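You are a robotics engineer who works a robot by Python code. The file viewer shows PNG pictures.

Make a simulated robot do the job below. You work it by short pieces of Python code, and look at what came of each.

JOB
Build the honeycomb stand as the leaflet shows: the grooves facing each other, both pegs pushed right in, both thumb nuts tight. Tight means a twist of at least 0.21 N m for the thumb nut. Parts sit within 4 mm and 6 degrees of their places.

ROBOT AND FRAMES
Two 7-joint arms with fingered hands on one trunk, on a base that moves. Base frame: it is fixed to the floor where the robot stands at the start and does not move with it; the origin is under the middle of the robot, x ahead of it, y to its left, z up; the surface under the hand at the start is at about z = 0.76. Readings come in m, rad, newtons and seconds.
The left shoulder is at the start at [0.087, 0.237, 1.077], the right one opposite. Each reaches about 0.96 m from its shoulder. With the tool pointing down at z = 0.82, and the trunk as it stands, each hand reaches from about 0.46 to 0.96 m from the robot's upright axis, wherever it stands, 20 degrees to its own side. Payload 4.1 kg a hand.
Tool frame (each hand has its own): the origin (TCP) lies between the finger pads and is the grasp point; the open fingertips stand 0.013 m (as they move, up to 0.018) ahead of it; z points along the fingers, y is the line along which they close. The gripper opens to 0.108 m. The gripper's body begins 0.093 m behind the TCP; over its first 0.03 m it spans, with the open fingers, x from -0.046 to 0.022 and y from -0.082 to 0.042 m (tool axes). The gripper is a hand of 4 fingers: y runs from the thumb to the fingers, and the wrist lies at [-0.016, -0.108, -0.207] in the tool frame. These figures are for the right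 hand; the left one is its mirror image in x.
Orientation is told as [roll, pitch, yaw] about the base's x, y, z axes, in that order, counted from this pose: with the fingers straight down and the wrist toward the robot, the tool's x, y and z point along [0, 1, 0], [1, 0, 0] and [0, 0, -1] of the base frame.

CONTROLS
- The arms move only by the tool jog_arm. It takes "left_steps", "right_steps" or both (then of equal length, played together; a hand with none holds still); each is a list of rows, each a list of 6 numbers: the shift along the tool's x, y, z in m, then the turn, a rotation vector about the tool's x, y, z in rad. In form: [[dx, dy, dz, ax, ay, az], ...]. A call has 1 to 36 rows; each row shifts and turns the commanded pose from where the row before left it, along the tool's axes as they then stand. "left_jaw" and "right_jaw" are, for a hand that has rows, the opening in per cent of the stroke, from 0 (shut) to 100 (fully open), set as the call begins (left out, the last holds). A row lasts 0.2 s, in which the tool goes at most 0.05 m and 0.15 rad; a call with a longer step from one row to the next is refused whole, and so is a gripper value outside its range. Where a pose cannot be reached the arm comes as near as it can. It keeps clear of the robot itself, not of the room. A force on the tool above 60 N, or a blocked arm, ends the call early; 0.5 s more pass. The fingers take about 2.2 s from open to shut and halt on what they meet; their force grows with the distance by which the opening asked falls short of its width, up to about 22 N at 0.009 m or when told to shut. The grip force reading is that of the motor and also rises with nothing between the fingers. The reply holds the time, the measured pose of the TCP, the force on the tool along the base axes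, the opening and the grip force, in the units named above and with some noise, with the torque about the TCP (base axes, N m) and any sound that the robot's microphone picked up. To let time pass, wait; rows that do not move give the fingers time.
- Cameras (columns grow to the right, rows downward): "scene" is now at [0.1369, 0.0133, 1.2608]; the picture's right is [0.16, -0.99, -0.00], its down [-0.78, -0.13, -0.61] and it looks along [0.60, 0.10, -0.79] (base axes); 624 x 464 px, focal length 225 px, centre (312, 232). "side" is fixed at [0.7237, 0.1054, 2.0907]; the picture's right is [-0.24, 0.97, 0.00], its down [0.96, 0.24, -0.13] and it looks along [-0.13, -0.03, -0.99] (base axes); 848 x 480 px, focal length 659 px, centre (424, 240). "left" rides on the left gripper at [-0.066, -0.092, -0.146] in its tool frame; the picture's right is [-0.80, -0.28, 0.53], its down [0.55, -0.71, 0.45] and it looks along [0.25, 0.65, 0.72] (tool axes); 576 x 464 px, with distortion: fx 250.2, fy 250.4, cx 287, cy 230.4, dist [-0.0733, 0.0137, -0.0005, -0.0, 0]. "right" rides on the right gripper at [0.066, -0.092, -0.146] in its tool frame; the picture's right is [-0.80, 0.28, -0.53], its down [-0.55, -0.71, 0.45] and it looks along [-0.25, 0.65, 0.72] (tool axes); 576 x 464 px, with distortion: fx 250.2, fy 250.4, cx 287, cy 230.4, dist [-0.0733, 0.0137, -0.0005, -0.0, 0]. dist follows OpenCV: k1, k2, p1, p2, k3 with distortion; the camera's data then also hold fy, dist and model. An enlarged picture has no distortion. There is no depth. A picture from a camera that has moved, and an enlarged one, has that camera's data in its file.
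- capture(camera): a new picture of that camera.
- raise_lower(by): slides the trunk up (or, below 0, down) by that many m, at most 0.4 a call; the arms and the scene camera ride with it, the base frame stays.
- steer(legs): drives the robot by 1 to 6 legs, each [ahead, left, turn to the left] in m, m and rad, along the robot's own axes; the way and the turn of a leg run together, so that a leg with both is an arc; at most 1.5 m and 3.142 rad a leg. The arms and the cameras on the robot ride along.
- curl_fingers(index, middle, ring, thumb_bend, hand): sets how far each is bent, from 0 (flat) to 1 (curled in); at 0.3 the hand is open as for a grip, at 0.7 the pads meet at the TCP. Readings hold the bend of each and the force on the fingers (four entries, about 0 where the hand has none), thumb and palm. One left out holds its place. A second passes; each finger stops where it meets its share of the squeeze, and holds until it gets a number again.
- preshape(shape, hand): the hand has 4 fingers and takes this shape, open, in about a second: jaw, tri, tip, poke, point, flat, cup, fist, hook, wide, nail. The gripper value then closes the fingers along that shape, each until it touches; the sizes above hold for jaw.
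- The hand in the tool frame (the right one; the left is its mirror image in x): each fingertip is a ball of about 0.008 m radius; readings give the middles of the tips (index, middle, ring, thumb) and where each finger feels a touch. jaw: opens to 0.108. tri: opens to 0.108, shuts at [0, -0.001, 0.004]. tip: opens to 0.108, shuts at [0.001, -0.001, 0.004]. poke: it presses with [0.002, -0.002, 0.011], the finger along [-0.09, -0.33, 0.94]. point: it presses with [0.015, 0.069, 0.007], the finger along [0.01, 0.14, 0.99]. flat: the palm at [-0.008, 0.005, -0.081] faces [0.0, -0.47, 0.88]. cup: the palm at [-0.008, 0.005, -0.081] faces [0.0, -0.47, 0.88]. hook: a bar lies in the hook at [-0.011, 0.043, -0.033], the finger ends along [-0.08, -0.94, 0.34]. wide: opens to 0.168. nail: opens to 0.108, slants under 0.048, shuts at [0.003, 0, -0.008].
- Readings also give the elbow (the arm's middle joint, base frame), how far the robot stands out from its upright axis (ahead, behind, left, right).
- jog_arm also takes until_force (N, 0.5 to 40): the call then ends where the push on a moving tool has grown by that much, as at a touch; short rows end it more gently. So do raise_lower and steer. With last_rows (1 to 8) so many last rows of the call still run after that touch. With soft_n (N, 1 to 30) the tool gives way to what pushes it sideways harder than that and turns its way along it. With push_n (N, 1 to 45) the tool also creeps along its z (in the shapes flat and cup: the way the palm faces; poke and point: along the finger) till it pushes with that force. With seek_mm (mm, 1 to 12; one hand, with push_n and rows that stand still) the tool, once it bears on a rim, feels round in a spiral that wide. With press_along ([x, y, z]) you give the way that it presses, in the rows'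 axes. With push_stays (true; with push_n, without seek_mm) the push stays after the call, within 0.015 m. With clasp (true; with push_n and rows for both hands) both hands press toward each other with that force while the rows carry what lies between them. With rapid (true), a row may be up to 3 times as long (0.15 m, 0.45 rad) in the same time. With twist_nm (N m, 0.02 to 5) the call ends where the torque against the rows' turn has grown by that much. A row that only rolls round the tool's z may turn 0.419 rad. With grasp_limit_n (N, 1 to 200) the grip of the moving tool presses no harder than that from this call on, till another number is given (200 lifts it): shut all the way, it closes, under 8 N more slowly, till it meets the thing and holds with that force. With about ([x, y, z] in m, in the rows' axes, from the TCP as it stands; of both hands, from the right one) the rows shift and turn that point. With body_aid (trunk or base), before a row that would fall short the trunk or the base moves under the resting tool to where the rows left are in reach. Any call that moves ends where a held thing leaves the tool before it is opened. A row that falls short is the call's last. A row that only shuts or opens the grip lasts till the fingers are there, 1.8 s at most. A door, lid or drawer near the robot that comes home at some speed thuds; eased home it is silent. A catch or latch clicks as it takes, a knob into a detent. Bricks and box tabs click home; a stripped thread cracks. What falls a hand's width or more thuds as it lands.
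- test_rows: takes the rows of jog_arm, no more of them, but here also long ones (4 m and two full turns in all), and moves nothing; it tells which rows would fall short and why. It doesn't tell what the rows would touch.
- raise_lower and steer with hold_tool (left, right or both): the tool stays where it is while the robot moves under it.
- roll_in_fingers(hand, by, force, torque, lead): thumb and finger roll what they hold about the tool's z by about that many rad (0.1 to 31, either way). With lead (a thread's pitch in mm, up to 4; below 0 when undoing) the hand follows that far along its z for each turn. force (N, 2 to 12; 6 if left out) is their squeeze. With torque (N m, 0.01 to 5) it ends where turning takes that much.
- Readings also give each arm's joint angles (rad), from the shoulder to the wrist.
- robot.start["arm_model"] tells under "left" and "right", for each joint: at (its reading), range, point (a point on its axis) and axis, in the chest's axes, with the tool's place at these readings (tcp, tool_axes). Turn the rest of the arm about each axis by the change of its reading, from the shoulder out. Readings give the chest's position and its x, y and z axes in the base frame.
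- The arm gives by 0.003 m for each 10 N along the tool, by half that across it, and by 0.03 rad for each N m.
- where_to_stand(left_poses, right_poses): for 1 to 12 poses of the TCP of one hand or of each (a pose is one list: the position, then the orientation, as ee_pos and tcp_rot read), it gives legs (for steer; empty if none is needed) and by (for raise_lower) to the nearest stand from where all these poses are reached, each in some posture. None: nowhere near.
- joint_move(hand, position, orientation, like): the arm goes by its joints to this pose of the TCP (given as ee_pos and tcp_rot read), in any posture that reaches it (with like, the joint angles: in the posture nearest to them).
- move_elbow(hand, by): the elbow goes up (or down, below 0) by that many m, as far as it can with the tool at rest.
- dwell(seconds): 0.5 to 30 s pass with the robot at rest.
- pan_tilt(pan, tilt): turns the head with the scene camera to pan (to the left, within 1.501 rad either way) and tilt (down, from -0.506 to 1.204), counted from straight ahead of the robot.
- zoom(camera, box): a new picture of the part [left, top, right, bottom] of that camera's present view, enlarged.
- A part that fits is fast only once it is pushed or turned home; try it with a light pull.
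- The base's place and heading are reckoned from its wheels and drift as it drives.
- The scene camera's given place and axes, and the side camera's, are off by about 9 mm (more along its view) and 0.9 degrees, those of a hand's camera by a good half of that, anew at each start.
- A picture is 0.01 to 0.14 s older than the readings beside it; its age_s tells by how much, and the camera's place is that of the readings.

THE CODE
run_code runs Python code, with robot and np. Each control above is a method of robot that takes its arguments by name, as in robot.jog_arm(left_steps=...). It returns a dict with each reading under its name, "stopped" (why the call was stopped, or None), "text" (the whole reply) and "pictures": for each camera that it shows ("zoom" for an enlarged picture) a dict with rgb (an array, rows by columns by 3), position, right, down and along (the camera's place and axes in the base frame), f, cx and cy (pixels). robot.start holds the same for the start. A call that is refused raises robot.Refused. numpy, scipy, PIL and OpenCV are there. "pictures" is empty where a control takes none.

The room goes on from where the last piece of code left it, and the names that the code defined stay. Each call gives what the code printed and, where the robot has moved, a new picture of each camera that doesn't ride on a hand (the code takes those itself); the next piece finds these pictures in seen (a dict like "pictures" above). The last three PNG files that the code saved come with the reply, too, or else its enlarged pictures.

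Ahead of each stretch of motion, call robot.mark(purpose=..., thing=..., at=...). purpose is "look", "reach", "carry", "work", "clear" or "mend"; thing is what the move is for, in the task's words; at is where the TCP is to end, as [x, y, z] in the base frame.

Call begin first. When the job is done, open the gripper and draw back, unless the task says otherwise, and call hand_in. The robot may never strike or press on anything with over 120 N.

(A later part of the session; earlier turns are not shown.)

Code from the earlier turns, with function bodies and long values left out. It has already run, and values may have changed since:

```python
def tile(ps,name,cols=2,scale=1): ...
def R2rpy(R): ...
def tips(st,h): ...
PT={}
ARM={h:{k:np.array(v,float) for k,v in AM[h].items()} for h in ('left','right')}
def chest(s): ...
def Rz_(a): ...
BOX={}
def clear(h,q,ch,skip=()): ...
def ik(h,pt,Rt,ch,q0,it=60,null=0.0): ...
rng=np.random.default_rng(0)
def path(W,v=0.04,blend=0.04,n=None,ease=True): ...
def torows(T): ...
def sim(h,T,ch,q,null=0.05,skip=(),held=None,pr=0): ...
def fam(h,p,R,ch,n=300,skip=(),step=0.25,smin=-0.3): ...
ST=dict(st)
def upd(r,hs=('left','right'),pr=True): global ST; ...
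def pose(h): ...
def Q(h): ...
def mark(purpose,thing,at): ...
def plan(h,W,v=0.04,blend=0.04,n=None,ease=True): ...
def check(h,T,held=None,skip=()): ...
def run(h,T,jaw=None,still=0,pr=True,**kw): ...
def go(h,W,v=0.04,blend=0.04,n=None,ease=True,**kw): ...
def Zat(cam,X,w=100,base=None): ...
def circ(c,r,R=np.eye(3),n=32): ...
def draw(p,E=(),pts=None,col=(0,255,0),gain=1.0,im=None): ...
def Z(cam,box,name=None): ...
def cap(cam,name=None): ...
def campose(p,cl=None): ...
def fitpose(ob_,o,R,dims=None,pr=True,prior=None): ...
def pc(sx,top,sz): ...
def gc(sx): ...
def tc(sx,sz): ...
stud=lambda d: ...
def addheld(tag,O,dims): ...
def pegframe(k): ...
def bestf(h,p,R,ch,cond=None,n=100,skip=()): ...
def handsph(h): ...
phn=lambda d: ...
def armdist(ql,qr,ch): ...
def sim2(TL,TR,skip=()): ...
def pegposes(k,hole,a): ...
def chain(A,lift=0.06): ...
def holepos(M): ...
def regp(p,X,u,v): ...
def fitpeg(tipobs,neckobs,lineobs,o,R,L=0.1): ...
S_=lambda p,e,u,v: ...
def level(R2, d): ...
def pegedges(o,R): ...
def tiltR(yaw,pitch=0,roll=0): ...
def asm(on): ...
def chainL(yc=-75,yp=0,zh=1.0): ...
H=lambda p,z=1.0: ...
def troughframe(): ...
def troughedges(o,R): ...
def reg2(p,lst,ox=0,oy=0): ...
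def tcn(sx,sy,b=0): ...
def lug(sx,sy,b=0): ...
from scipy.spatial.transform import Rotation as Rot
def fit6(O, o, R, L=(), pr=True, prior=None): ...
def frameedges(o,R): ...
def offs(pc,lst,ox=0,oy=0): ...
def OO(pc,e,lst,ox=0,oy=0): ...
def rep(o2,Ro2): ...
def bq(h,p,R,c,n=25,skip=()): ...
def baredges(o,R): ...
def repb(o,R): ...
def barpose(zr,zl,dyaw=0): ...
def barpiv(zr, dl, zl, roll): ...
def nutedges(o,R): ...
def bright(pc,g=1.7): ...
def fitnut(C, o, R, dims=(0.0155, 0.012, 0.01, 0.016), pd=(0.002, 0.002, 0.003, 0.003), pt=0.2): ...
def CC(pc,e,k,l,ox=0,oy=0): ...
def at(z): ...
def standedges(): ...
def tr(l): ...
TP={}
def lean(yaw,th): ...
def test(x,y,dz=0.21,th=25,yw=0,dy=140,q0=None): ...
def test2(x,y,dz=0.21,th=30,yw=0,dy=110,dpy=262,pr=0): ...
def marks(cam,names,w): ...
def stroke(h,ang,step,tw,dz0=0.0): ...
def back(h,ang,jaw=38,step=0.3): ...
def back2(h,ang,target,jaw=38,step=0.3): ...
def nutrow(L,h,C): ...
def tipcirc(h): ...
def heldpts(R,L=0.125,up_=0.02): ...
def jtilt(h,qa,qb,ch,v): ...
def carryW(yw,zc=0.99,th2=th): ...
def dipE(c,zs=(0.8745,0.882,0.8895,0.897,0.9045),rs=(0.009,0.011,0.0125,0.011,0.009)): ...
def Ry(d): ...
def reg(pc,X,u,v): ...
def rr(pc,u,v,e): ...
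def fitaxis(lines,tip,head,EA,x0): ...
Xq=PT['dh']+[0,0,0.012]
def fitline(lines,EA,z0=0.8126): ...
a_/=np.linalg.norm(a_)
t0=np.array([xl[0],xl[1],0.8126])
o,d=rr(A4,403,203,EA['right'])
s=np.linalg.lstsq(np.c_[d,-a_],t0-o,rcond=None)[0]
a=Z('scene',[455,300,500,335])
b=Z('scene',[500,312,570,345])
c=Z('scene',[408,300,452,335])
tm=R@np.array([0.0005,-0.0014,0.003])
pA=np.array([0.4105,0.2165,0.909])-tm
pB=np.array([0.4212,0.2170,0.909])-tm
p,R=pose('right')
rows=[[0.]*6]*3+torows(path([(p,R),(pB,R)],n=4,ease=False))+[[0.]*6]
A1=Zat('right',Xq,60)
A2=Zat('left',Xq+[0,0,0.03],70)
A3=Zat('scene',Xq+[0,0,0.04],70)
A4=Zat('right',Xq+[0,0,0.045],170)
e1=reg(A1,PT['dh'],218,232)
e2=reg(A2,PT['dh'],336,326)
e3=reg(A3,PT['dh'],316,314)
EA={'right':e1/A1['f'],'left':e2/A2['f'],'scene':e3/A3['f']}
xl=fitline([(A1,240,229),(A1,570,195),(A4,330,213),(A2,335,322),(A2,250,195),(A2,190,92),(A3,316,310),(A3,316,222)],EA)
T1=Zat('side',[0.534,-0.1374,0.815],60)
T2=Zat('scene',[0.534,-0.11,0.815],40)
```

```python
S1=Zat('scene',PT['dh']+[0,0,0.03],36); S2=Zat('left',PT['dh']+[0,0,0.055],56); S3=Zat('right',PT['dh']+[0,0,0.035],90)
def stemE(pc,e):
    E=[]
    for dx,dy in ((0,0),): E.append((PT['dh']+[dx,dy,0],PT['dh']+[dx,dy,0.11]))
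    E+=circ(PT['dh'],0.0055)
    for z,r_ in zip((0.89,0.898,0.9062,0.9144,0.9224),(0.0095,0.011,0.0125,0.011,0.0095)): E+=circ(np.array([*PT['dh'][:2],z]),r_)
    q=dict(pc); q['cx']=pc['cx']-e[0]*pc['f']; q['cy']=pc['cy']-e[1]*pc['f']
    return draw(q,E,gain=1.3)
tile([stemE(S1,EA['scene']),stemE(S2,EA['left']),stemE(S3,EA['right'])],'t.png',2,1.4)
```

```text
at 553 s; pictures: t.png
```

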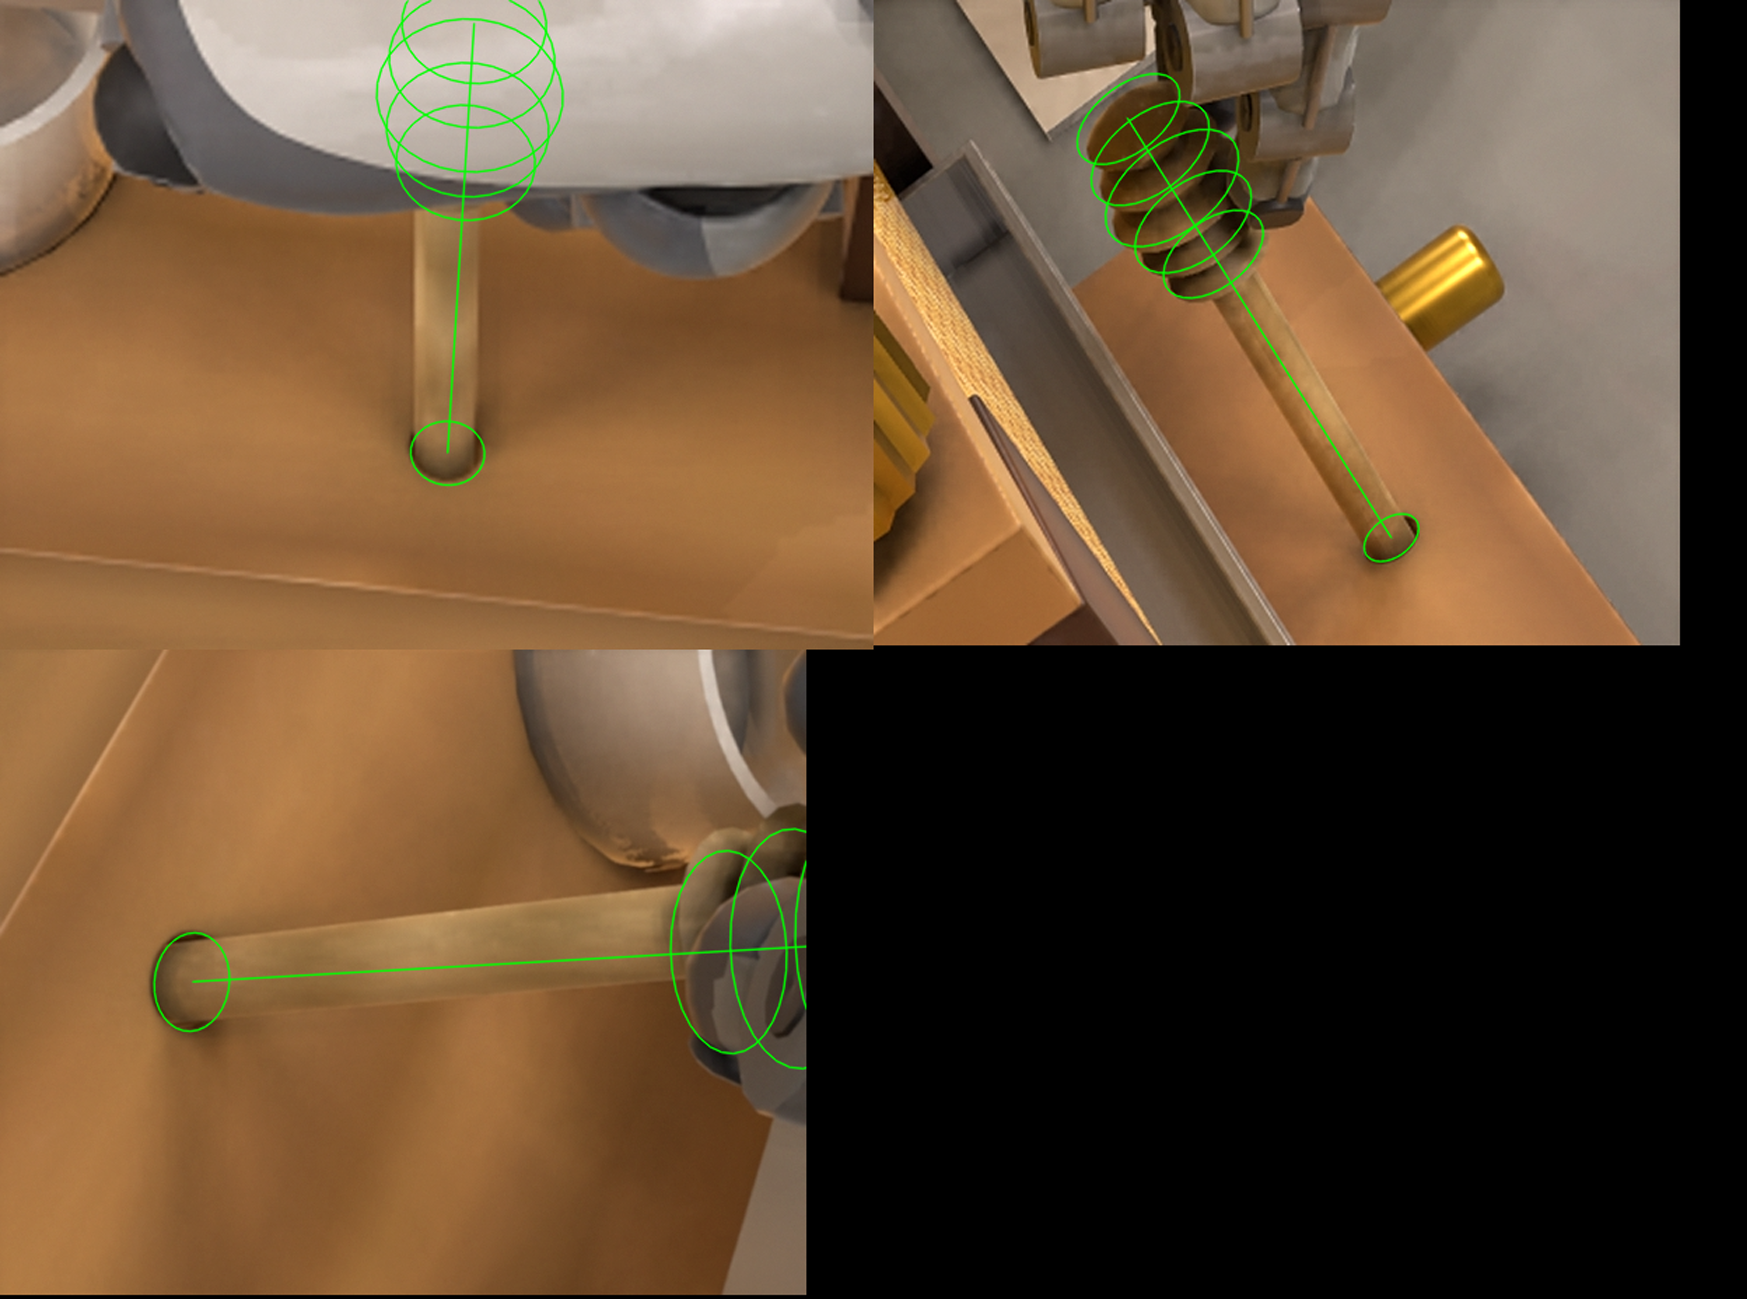

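```python
ch=chest(ST); th=30
TGK=np.array([0.534,-0.1374,0.820]); TGL=np.array([0.4212,0.3868,0.843])
def reachW(var=0):
    p,R=pose('right')
    if var==0: return [(p+[-0.028,0,0.035],R),(np.array([0.385,0.17,1.0]),lean(100,27)),(np.array([0.42,0.06,1.02]),lean(125,27)),(np.array([0.53,-0.04,1.0]),lean(175,27)),(np.array([0.56,-0.12,0.95]),lean(230,28)),(TGK+[0.01,0,0.08],lean(270,th)),(TGK+[0,0,0.05],lean(270,th))]
    if var==1: return [(p+[-0.028,0,0.035],R),(np.array([0.385,0.17,1.02]),lean(100,25)),(np.array([0.43,0.05,1.05]),lean(130,20)),(np.array([0.54,-0.05,1.02]),lean(180,18)),(np.array([0.56,-0.12,0.96]),lean(230,22)),(TGK+[0.01,0,0.08],lean(270,th)),(TGK+[0,0,0.05],lean(270,th))]
for var in (0,1):
    T=plan('right',reachW(var),0.045)
    q,i=sim('right',T,ch,Q('right'),null=0,skip=('dipper',),pr=3); print(var,i,q.round(2))
fam('right',TGK,lean(270,th),ch,skip=('tag',))
```

```text
0 [0.42 0.22 0.91] [ 1.56  0.65 -2.14  2.02 -0.13 -0.48  1.2 ] [ 0.37 -0.17  1.3 ] 0.026 ('comb', 20)
3 [0.39 0.18 0.98] [ 1.72  0.8  -2.2   2.23 -0.15 -0.43  1.15] [ 0.35 -0.21  1.38] 0.063 ('comb', 20)
6 [0.41 0.08 1.02] [ 1.69  1.13 -2.15  2.06 -0.32  0.28  0.87] [ 0.28 -0.31  1.39] 0.063 ('topbar', 21)
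9 [0.46 0.02 1.01] [ 1.61  1.1  -2.07  1.69 -0.32  0.87  0.53] [ 0.29 -0.31  1.37] 0.049 ('leaf', 21)
12 [ 0.51 -0.02  1.  ] [ 1.57  0.93 -2.08  1.23 -0.36  1.38  0.17] [ 0.32 -0.26  1.34] 0.055 ('leaf', 21)
15 [ 0.54 -0.06  0.99] [ 1.52  0.74 -2.13  0.82 -0.48  1.76 -0.24] [ 0.36 -0.2   1.3 ] 0.076 ('leaf', 21)
18 [ 0.55 -0.09  0.97] [ 1.48  0.57 -2.24  0.49 -0.66  1.95 -0.72] [ 0.37 -0.15  1.26] 0.092 ('leaf', 21)
21 [ 0.56 -0.12  0.94] [ 1.49  0.46 -2.47  0.37 -0.72  1.91 -1.16] [ 0.38 -0.12  1.25] 0.098 ('wall', 13)
24 [ 0.55 -0.13  0.92] [ 1.56  0.46 -2.51  0.63 -0.89  1.67 -1.34] [ 0.38 -0.11  1.28] 0.099 ('leafsup', 21)
27 [ 0.53 -0.14  0.87] [ 1.55  0.44 -2.52  0.76 -0.99  1.5  -1.38] [ 0.38 -0.11  1.27] 0.079 ('leafsup', 21)
0 {'n': 28, 'bad': [], 'clear': (0.026, 'comb', 20, 0), 'margin': 0.04, 'held': (9,)} [ 1.55  0.44 -2.52  0.76 -0.99  1.5  -1.38]
0 [0.42 0.22 0.91] [ 1.56  0.65 -2.14  2.02 -0.13 -0.48  1.2 ] [ 0.37 -0.17  1.3 ] 0.026 ('comb', 20)
3 [0.39 0.19 0.99] [ 1.74  0.78 -2.19  2.23 -0.1  -0.43  1.18] [ 0.35 -0.2   1.38] 0.061 ('comb', 21)
6 [0.41 0.1  1.04] [ 1.85  1.05 -2.25  2.09 -0.18  0.25  0.93] [ 0.29 -0.27  1.43] 0.055 ('nutR', 21)
9 [0.45 0.03 1.04] [ 1.82  1.06 -2.25  1.75 -0.23  0.85  0.65] [ 0.29 -0.28  1.42] 0.076 ('nutR', 21)
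12 [ 0.5  -0.01  1.03] [ 1.74  0.91 -2.25  1.34 -0.29  1.31  0.32] [ 0.33 -0.24  1.39] 0.073 ('leaf', 21)
15 [ 0.54 -0.06  1.01] [ 1.66  0.73 -2.28  0.92 -0.41  1.68 -0.08] [ 0.36 -0.19  1.35] 0.092 ('leaf', 21)
18 [ 0.55 -0.09  0.99] [ 1.6   0.62 -2.33  0.69 -0.57  1.83 -0.51] [ 0.37 -0.16  1.31] 0.093 ('leaf', 21)
21 [ 0.56 -0.12  0.96] [ 1.57  0.54 -2.4   0.58 -0.75  1.82 -0.92] [ 0.38 -0.14  1.29] 0.102 ('leaf', 21)
24 [ 0.55 -0.13  0.93] [ 1.57  0.49 -2.44  0.64 -0.9   1.71 -1.21] [ 0.38 -0.12  1.29] 0.102 ('leafsup', 21)
27 [ 0.54 -0.14  0.88] [ 1.56  0.46 -2.47  0.76 -1.04  1.53 -1.38] [ 0.38 -0.11  1.28] 0.084 ('leafsup', 21)
28 [ 0.53 -0.14  0.87] [ 1.54  0.46 -2.47  0.76 -1.04  1.52 -1.37] [ 0.38 -0.11  1.27] 0.079 ('leafsup', 21)
1 {'n': 29, 'bad': [], 'clear': (0.026, 'comb', 20, 0), 'margin': 0.1, 'held': (9,)} [ 1.54  0.46 -2.47  0.76 -1.04  1.52 -1.37]
   0.42 [ 1.39  0.48 -2.08  1.05  1.76 -1.59  2.19] elb [ 0.37 -0.13  1.22] 0.059 ('leaf', 9)
   0.28 [ 1.37  0.43 -2.24  0.58 -1.26  1.58 -1.39] elb [ 0.37 -0.11  1.21] 0.079 ('leafsup', 21)
   0.27 [ 1.49 -0.13  2.28  0.94  0.59  1.25 -1.96] elb [0.36 0.05 1.2 ] 0.071 ('nutR', 7)
   0.26 [ 1.25  0.48 -1.72  0.58 -1.76  1.74 -1.38] elb [ 0.36 -0.14  1.18] 0.073 ('leaf', 7)
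   0.23 [ 0.97 -0.16  0.84  0.58 -1.32 -1.77  1.33] elb [0.3  0.02 1.06] 0.028 ('leaf', 7)
   0.19 [ 1.09 -0.22  1.35  0.58 -1.76 -1.63  1.33] elb [0.31 0.05 1.09] 0.031 ('postR', 8)
   0.15 [ 1.38 -0.18  2.41  0.69 -2.67 -1.35  1.48] elb [0.34 0.06 1.16] 0.015 ('topbar', 8)
   0.14 [ 1.16  0.54 -1.57  1.05  1.32 -1.87  2.18] elb [ 0.35 -0.17  1.16] 0.024 ('leaf', 8)
   0.13 [ 1.11 -0.27  1.33  1.06  1.36  1.58 -2.24] elb [0.3  0.07 1.09] 0.028 ('leaf', 8)
at 553 s; pictures: none, as the robot has not moved
```

```python
def score(T,q0,skip,held=None,i0=0):
    lo,hi=ARM['right']['range'].T; q=q0; cm=9; mm=9; hm=9
    for k,(p,R) in enumerate(T):
        q,ok=ik('right',p,R,ch,q,30,0)
        if not ok: return -1,0,0,q
        m=np.minimum(q-lo,hi-q); m[3]=min(q[3]-0.25,m[3]); mm=min(mm,m.min())
        if i0<=k<len(T)-i0: cm=min(cm,clear('right',q,ch,skip)[0])
    return min(cm*4,mm),cm,mm,q
p,R=pose('right'); bestv=None
def reachW2(z):
    return [(p+[-0.028,0,0.035],R),(np.array([0.385,0.16,z[0]]),lean(103,26)),(np.array([z[1],z[2],z[3]]),lean(z[4],z[5])),(np.array([z[6],z[7],z[8]]),lean(z[9],z[10])),(TGK+[0.0,0,0.09],lean(268,th)),(TGK+[0,0,0.05],lean(270,th))]
z0=np.array([1.01,0.44,0.04,1.03,150,20,0.51,-0.04,1.0,215,20]); sg=np.array([0.02,0.02,0.015,0.025,10,4,0.02,0.02,0.025,10,4])
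import time; t0=time.time(); zb=z0; sb=score(plan('right',reachW2(z0),0.06),Q('right'),('dipper',),i0=3); print(sb)
for it in range(150):
    z=zb+sg*rng.normal(size=11)*(rng.random(11)<0.4); z[[0,3,8]]=np.minimum(z[[0,3,8]],1.07); z[[5,10]]=np.clip(z[[5,10]],12,30)
    s=score(plan('right',reachW2(z),0.06),Q('right'),('dipper',),i0=3)
    if s[0]>sb[0]: zb,sb=z,s
    if time.time()-t0>40: break
print(it,zb.round(3),sb)
```

```text
(np.float64(0.20308943125921758), np.float64(0.050772357814804395), np.float64(0.22356185275848794), array([ 1.5069,  0.4841, -2.3421,  0.7463, -1.1599,  1.5675, -1.3541]))
146 [  1.018   0.429   0.028   1.069 141.488  29.576   0.525  -0.105   1.036 227.208  12.   ] (np.float64(0.26779958997910525), np.float64(0.06698688574196035), np.float64(0.26779958997910525), array([ 1.4881,  0.4984, -2.2722,  0.7423, -1.2244,  1.5941, -1.3459]))
at 553 s; pictures: none, as the robot has not moved
```

```python
zz=np.array([1.015,0.435,0.035,1.04,146,24,0.515,-0.065,1.015,220,17])
TR=plan('right',reachW2(zz),0.045)
print(len(TR),score(TR,Q('right'),('dipper',),i0=3)); check('right',TR,skip=('dipper',))
q1=score(TR,Q('right'),('dipper',),i0=3)[3]
q2,i=sim('right',path([TR[-1],(TGK,lean(270,th))]),ch,q1,null=0,skip=('tag',)); print(q2.round(2),i)
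def carryT(p0,R0,pe,Re):
    return [(p0,R0),(p0+[0,0,0.06],R0),(p0+[-0.005,0.01,0.11],lean(262,28)),(np.array([0.505,-0.055,1.0]),lean(220,20)),(np.array([0.435,0.035,1.03]),lean(146,25)),(np.array([0.38,0.17,1.02]),lean(103,29)),(np.array([0.38,0.33,0.96]),Re),(pe+[-0.012,0,0.02],Re),(pe,Re)]
Tc=path(carryT(TGK,lean(270,th),TGL+[0,0,0.03],lean(90,th)),0.04)
q3,i=sim('right',Tc,ch,q2,null=0,skip=('tag',),pr=4); print(len(Tc),q3.round(2),i)
q4,i=sim('right',path([Tc[-1],(TGL,lean(90,th))]),ch,q3,null=0,skip=('tag',)); print(q4.round(2),i)
```

```text
28 (np.float64(0.22882245886279806), np.float64(0.057205614715699515), np.float64(0.24357583041654518), array([ 1.5015,  0.4883, -2.3221,  0.7451, -1.1784,  1.5751, -1.3516]))
sim {'n': 28, 'bad': [], 'clear': (0.026, 'comb', 20, 0), 'margin': 0.24, 'held': (9,)} [ 1.5   0.49 -2.32  0.75 -1.18  1.58 -1.35]
test: every row is in reach
[ 1.39  0.41 -2.33  0.59 -1.18  1.55 -1.39] {'n': 5, 'bad': [], 'clear': (0.079, 'leafsup', 21, 4), 'margin': 0.24, 'held': (9,)}
0 [ 0.53 -0.14  0.82] [ 1.39  0.41 -2.33  0.59 -1.18  1.55 -1.39] [ 0.37 -0.11  1.21] 0.079 ('leafsup', 21)
4 [ 0.53 -0.12  0.93] [ 1.6   0.57 -2.29  0.86 -1.1   1.66 -1.19] [ 0.38 -0.14  1.31] 0.087 ('leafsup', 21)
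8 [ 0.51 -0.08  0.98] [ 1.66  0.64 -2.23  0.95 -0.89  1.75 -0.72] [ 0.37 -0.16  1.34] 0.066 ('leaf', 21)
12 [ 0.49 -0.04  1.01] [ 1.68  0.75 -2.17  1.12 -0.65  1.67 -0.25] [ 0.36 -0.19  1.36] 0.054 ('leaf', 21)
16 [ 0.47 -0.    1.02] [ 1.67  0.91 -2.13  1.38 -0.46  1.39  0.16] [ 0.33 -0.24  1.37] 0.044 ('leaf', 21)
20 [0.44 0.03 1.03] [ 1.68  1.08 -2.11  1.7  -0.35  0.97  0.5 ] [ 0.29 -0.29  1.39] 0.062 ('leaf', 22)
24 [0.41 0.1  1.02] [ 1.72  1.08 -2.14  2.06 -0.32  0.31  0.88] [ 0.29 -0.29  1.4 ] 0.062 ('nutR', 20)
28 [0.38 0.21 1.  ] [ 1.81  0.73 -2.21  2.25 -0.17 -0.48  1.23] [ 0.35 -0.17  1.4 ] 0.077 ('comb', 21)
32 [0.39 0.35 0.94] [ 1.76  0.27 -2.13  1.96  0.08 -0.72  1.35] [ 0.38 -0.01  1.34] 0.058 ('comb', 21)
35 [0.42 0.39 0.87] [ 1.63  0.15 -2.15  1.69  0.06 -0.62  1.32] [0.38 0.02 1.28] 0.026 ('comb', 21)
36 [ 1.63  0.15 -2.15  1.69  0.06 -0.62  1.32] {'n': 36, 'bad': [], 'clear': (0.026, 'comb', 21, 35), 'margin': 0.24, 'held': (9,)}
[ 1.56  0.12 -2.16  1.63  0.01 -0.62  1.32] {'n': 2, 'bad': [], 'clear': (0.026, 'comb', 21, 1), 'margin': 0.4, 'held': (9,)}
at 553 s; pictures: scene, side
```

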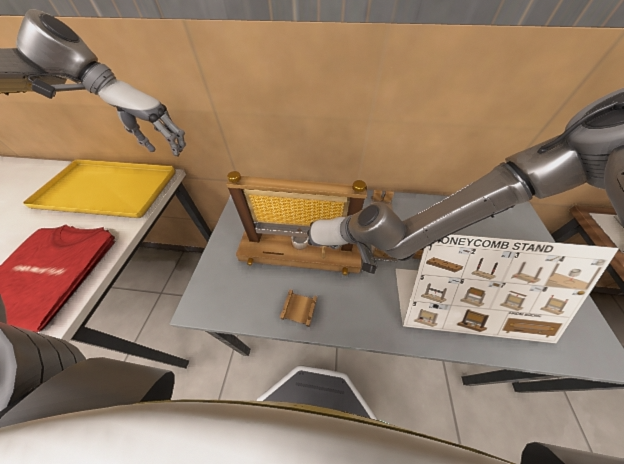

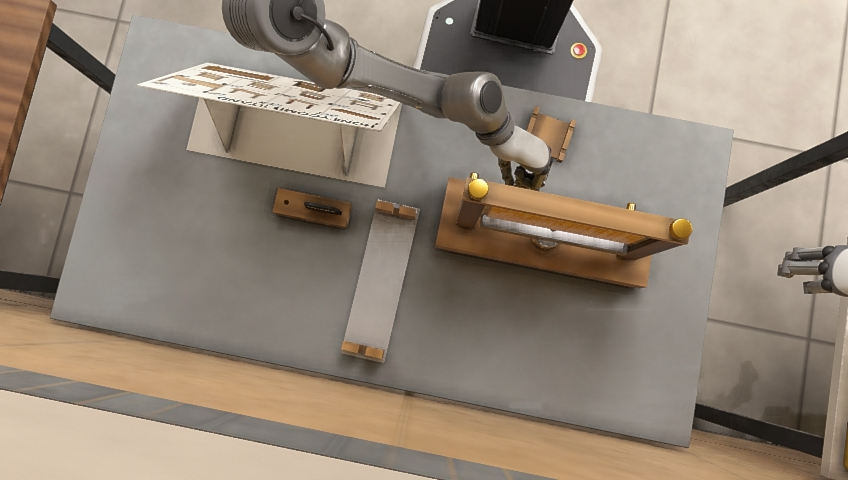

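```python
mark('reach','HONEY tag',TGK)
r=run('right',TR,jaw=78,still=2)
print(ST['right_fingertips'])
G0=cap('right'); G1=Zat('right',[0.534,-0.1374,0.815],110,G0); G2=Zat('side',[0.534,-0.1374,0.83],110); G3=Zat('scene',PT['dh']+[0,0,0.055],56)
tile([G0,G1,G2,stemE(G3,EA['scene'])],'t.png',2)
```

```text
t 558.9 stopped: None
  right [0.5326, -0.1368, 0.869] [-0.53, 0.002, -1.573] F [-0.3, 0.5, -0.8] T [-0.01, 0.03, -0.02] w 0.0846 0.0 q [ 1.48  0.52 -2.2   0.76 -1.28  1.62 -1.33] elb [0.3741, -0.1335, 1.2555]
  | right joints allow a turn about the tool's z of: [0.349, -1.745]
[[0.0, 0.0493, 0.004], [-0.0098, -0.0045, -0.0501], [-0.0271, -0.007, -0.0597], [-0.0059, -0.0493, 0.0036]]
at 559 s; pictures: scene, side, t.png
```

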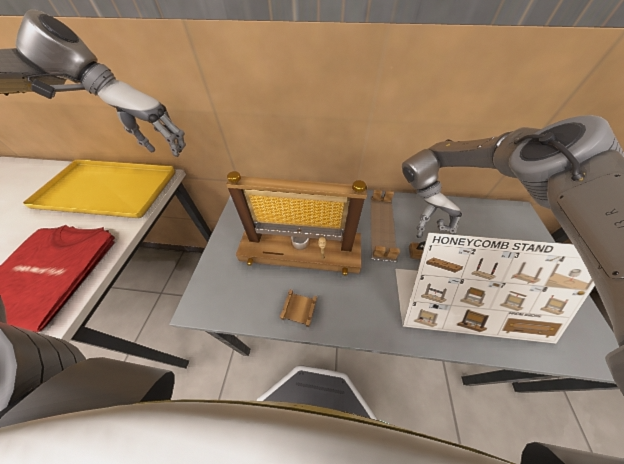

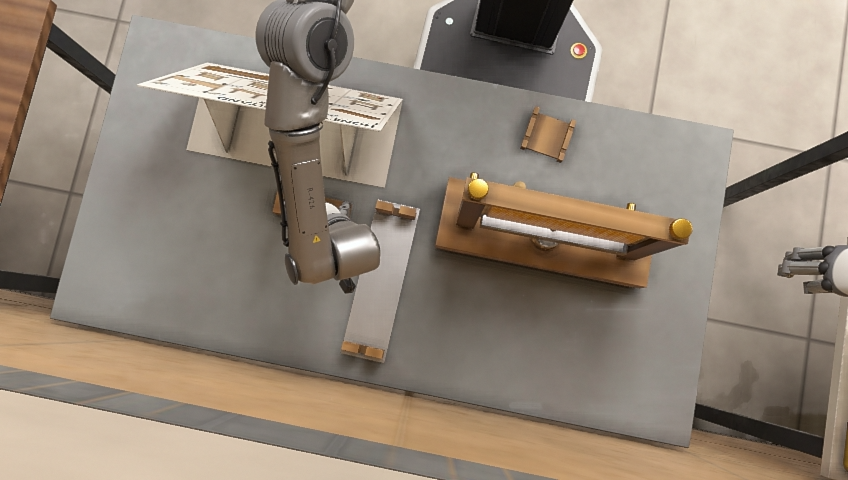

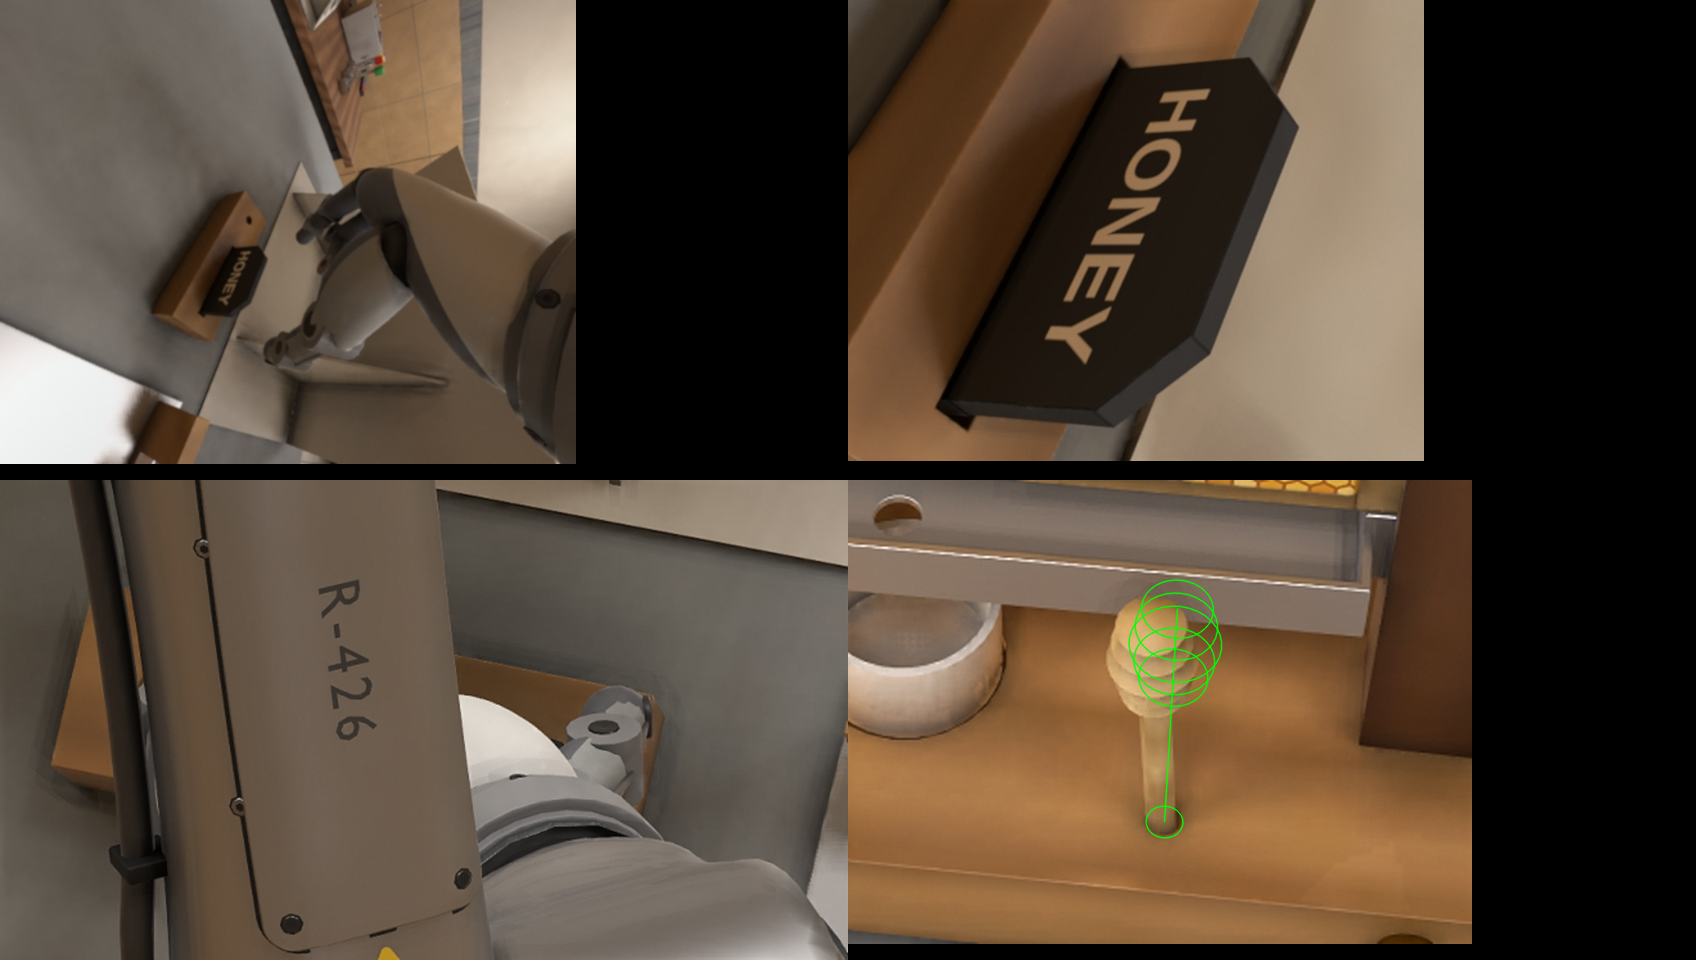

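```python
G4=Zat('right',[0.536,-0.108,0.825],56,G0); G5=Zat('right',[0.538,-0.166,0.825],56,G0)
tile([bright(G4,2.6),bright(G5,2.6),bright(T1,2.2)],'t.png',2)
```

```text
at 559 s; pictures: t.png
```

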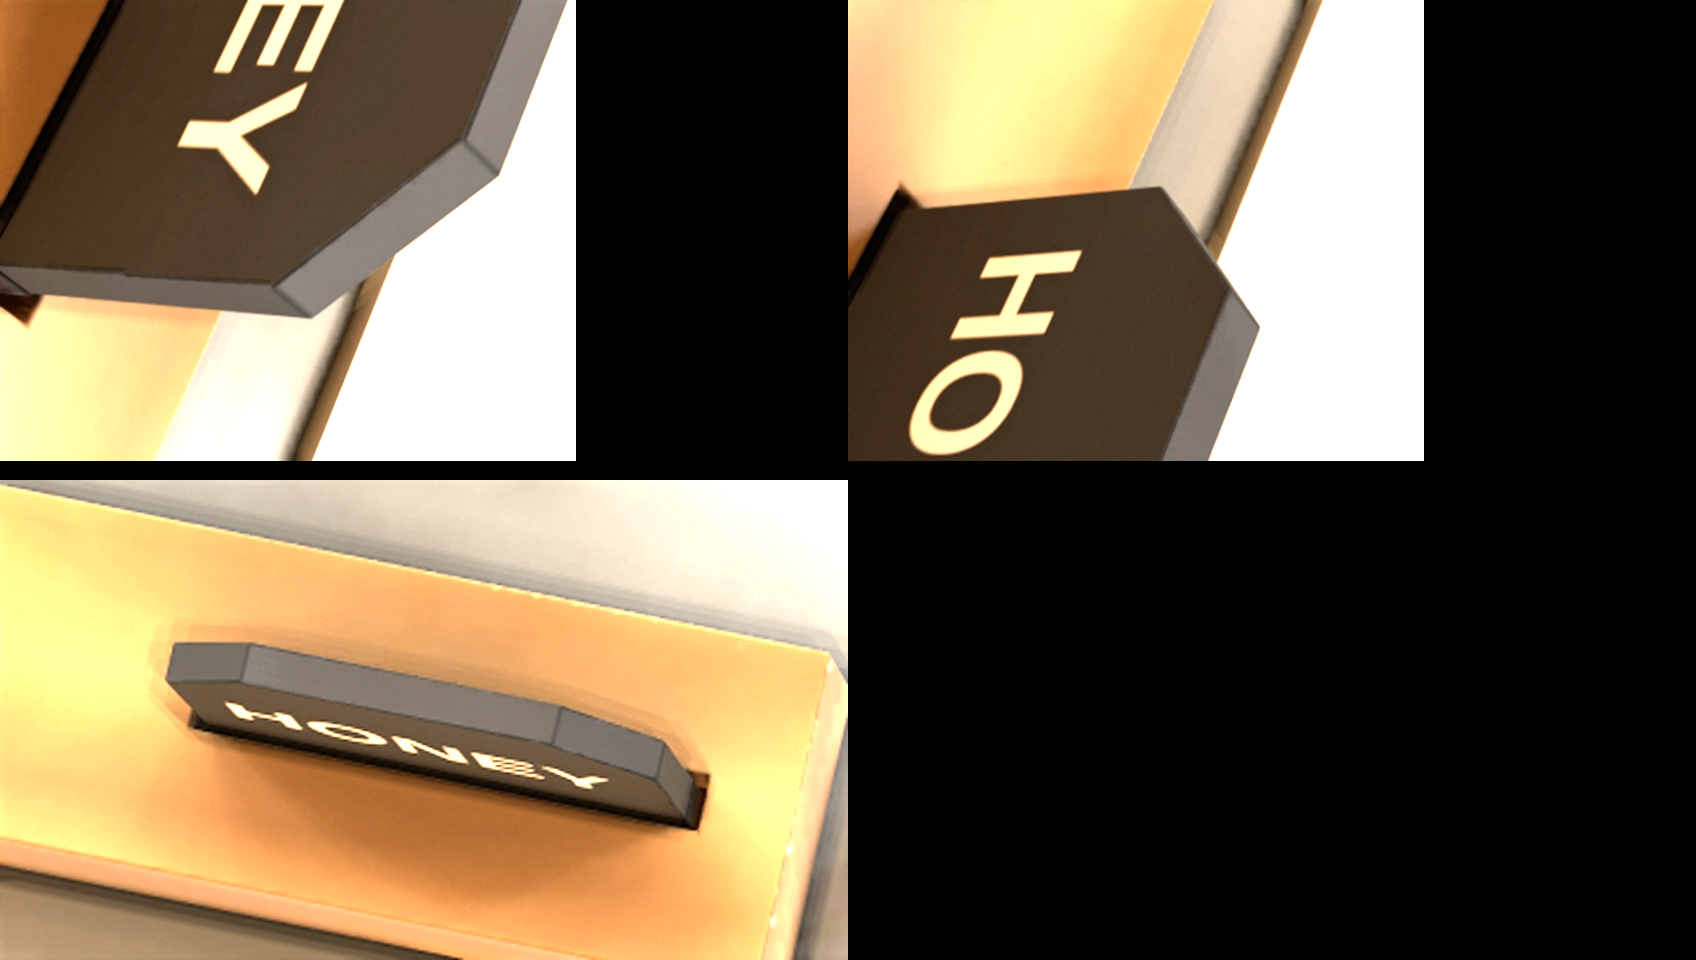

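```python
TS=T1
obs={'LsF':[(G4,274,286),(TS,657,298)],'LsN':[(G4,311,318),(TS,665,262)],'LtF':[(G4,465,140),(TS,552,264)],'LtN':[(G4,500,176),(TS,561,227)],
     'RsF':[(G5,313,187),(TS,166,200)],'RtF':[(G5,381,290),(TS,243,202)],'RtN':[(G5,412,327),(TS,251,163)],'slRF':[(G5,52,184),(TS,189,246)],'slLN':[(G4,29,323),(TS,711,294)],'slLF':[(G1,88,407),(TS,698,350)]}
TQ={}
for k,l in obs.items():
    X,e=tr(l); TQ[k]=X; print(k,X.round(4),e,np.round(TP.get(k,np.zeros(3)),4))
```

```text
LsF [ 0.5351 -0.1035  0.8242] [0.5, 0.5] [ 0.5354 -0.1022  0.8237]
LsN [ 0.5299 -0.1036  0.8242] [0.5, 0.5] [ 0.5306 -0.1022  0.825 ]
LtF [ 0.5356 -0.1164  0.837 ] [0.4, 0.4] [ 0.5361 -0.1157  0.8366]
LtN [ 0.5304 -0.1164  0.8371] [0.3, 0.3] [ 0.5309 -0.1159  0.8359]
RsF [ 0.5374 -0.1727  0.824 ] [0.2, 0.2] [ 0.5383 -0.171   0.8314]
RtF [ 0.5371 -0.1597  0.8367] [0.3, 0.3] [ 0.5379 -0.1586  0.8419]
RtN [ 0.5316 -0.16    0.8367] [0.3, 0.3] [ 0.533  -0.158   0.8463]
slRF [ 0.5387 -0.1749  0.7923] [0.4, 0.4] [0. 0. 0.]
slLN [ 0.5283 -0.1015  0.7926] [0.7, 0.7] [0. 0. 0.]
slLF [ 0.5365 -0.1012  0.7926] [0.6, 0.6] [0. 0. 0.]
at 559 s; pictures: none, as the robot has not moved
```

```python
tI=np.array([0.0003,0.0400,0.0040]); tT=np.array([-0.0045,-0.0410,0.0031]); u=(tI-tT)/np.linalg.norm(tI-tT); tmid=(tI+tT)/2
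def Rtag(yawdeg,th):
    R=lean(yawdeg,th); a=np.cross(u,[0,1,0]); return R@Rot.from_rotvec(a/np.linalg.norm(a)*np.arcsin(np.linalg.norm(a))).as_matrix()
RT=Rtag(271.9,30); print(RT@u, np.degrees(R2rpy(RT)))
TC=np.array([0.5333,-0.1381,0.8155]); pT=TC-RT@tmid; print(pT)
mark('reach','HONEY tag',pT)
r=go('right',[(pT,RT)],n=6,still=2)
print(ST['right_fingertips'],tips(ST,'right').round(4))
K0=cap('right'); K1=Zat('right',[0.536,-0.108,0.818],80,K0); K2=Zat('right',[0.538,-0.166,0.818],70,K0); K3=Zat('scene',[0.533,-0.10,0.82],36)
def tagE(c,R,W=0.035,t=0.0026,zs=0.0,zt=0.013,zb=-0.032,ch_=0.013):
    out=[(-W,zb),(-W,zs),(-W+ch_,zt),(W-ch_,zt),(W,zs),(W,zb)]; E=[]
    for s in (-t,t):
        P=[c+R@[s,y,z] for y,z in out]; E+=list(zip(P,P[1:]+P[:1]))
    for y,z in out: E.append((c+R@[-t,y,z],c+R@[t,y,z]))
    return E
E=tagE(np.array([0.5336,-0.1381,0.8241]),Rz_(0.033))
tile([K0,draw(K1,E,gain=2),draw(K2,E,gain=2),draw(K3,E,gain=1.5)],'t.png',2)
```

```text
[ 0.0332 -0.9995  0.    ] [-29.9486  -2.2455 -90.7203]
[ 0.5369 -0.1386  0.8175]
t 560.9 stopped: None
  right [0.5402, -0.1383, 0.8172] [-0.522, -0.036, -1.583] F [0.1, -0.1, -0.9] T [0.01, 0.04, 0.02] w 0.0846 0.0 q [ 1.36  0.4  -2.22  0.53 -1.3   1.62 -1.38] elb [0.3685, -0.1083, 1.1984]
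  | right joints allow a turn about the tool's z of: [0.175, -1.745]
[[0.0, 0.0493, 0.004], [-0.0098, -0.0045, -0.0501], [-0.0271, -0.007, -0.0597], [-0.0059, -0.0493, 0.0036]] [[ 0.5376 -0.1877  0.8155]
 [ 0.5568 -0.1323  0.8653]
 [ 0.5466 -0.129   0.8822]
 [ 0.5339 -0.089   0.8152]]
at 561 s; pictures: scene, side, t.png
```

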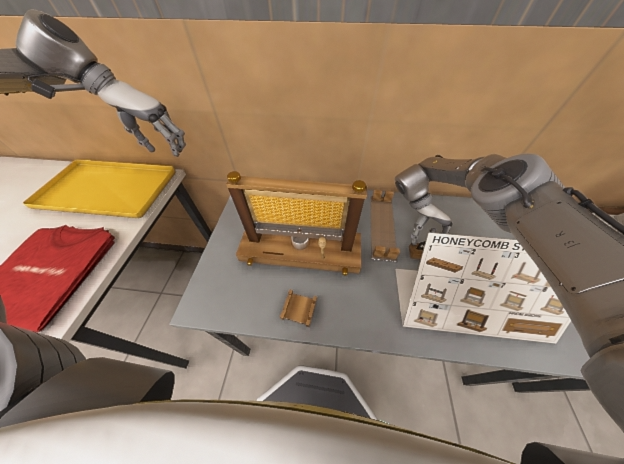

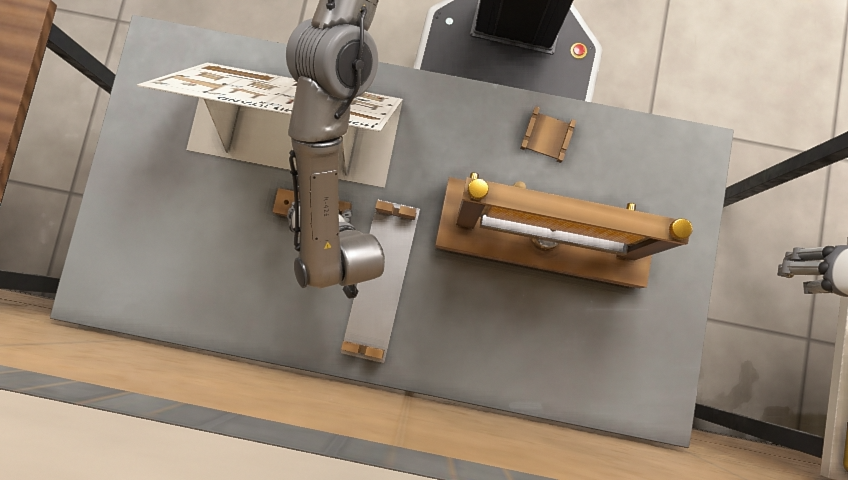

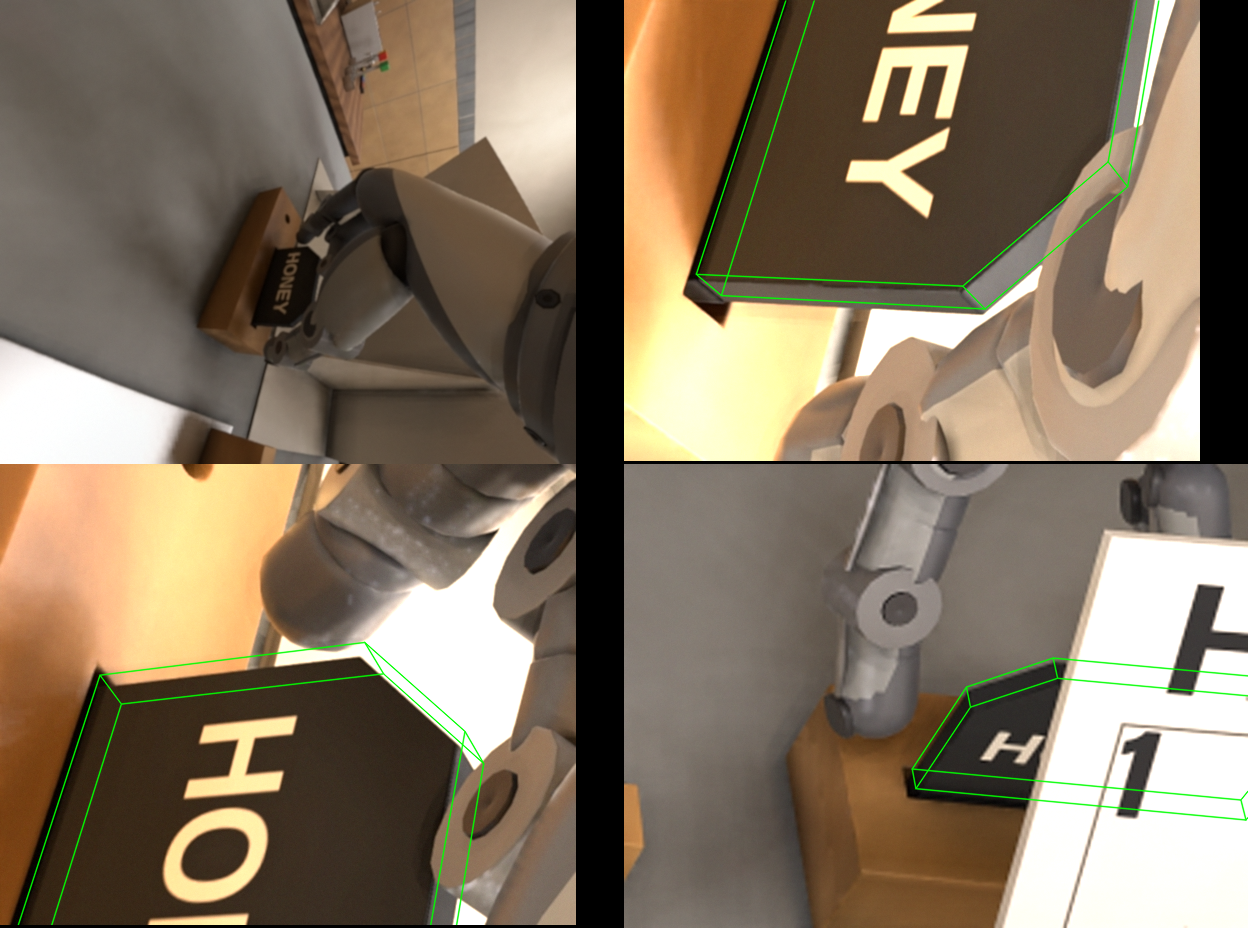

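```python
tp=tips(ST,'right')
def sph(c,r,pc):
    o=campose(pc)[0]; d=(c-o)/np.linalg.norm(c-o); a=np.cross(d,[0,0,1]); a/=np.linalg.norm(a); return circ(c,r,np.c_[a,np.cross(d,a),d])
K4=Zat('right',tp[3],60,K0)
ims=[draw(k,E+sph(tp[0],0.008,k)+sph(tp[3],0.008,k),gain=g) for k,g in ((K4,2),(K2,2),(K3,1.5))]
tile(ims,'t.png',2,1.4)
for k,l in {'LsF':[(G4,274,286),(K1,337,289),(TS,657,298)],'LsN':[(G4,311,318),(K1,360,313),(TS,665,262)],'RsF':[(G5,313,187),(K2,359,193),(TS,166,200)],'RtF':[(G5,381,290),(K2,461,285),(TS,243,202)]}.items():
    print(k,tr(l[:2]),tr(l[1:]))
```

```text
LsF (array([ 0.5342, -0.1038,  0.8234]), [0.6, 0.6]) (array([ 0.5348, -0.1029,  0.8239]), [0.1, 0.1])
LsN (array([ 0.5293, -0.1037,  0.8237]), [0.6, 0.6]) (array([ 0.5297, -0.103 ,  0.824 ]), [0.2, 0.2])
RsF (array([ 0.5358, -0.1734,  0.8227]), [0.7, 0.7]) (array([ 0.5368, -0.1722,  0.8234]), [0.6, 0.6])
RtF (array([ 0.5368, -0.159 ,  0.8368]), [0.9, 0.9]) (array([ 0.5365, -0.1589,  0.8367]), [0.6, 0.6])
at 561 s; pictures: t.png
```

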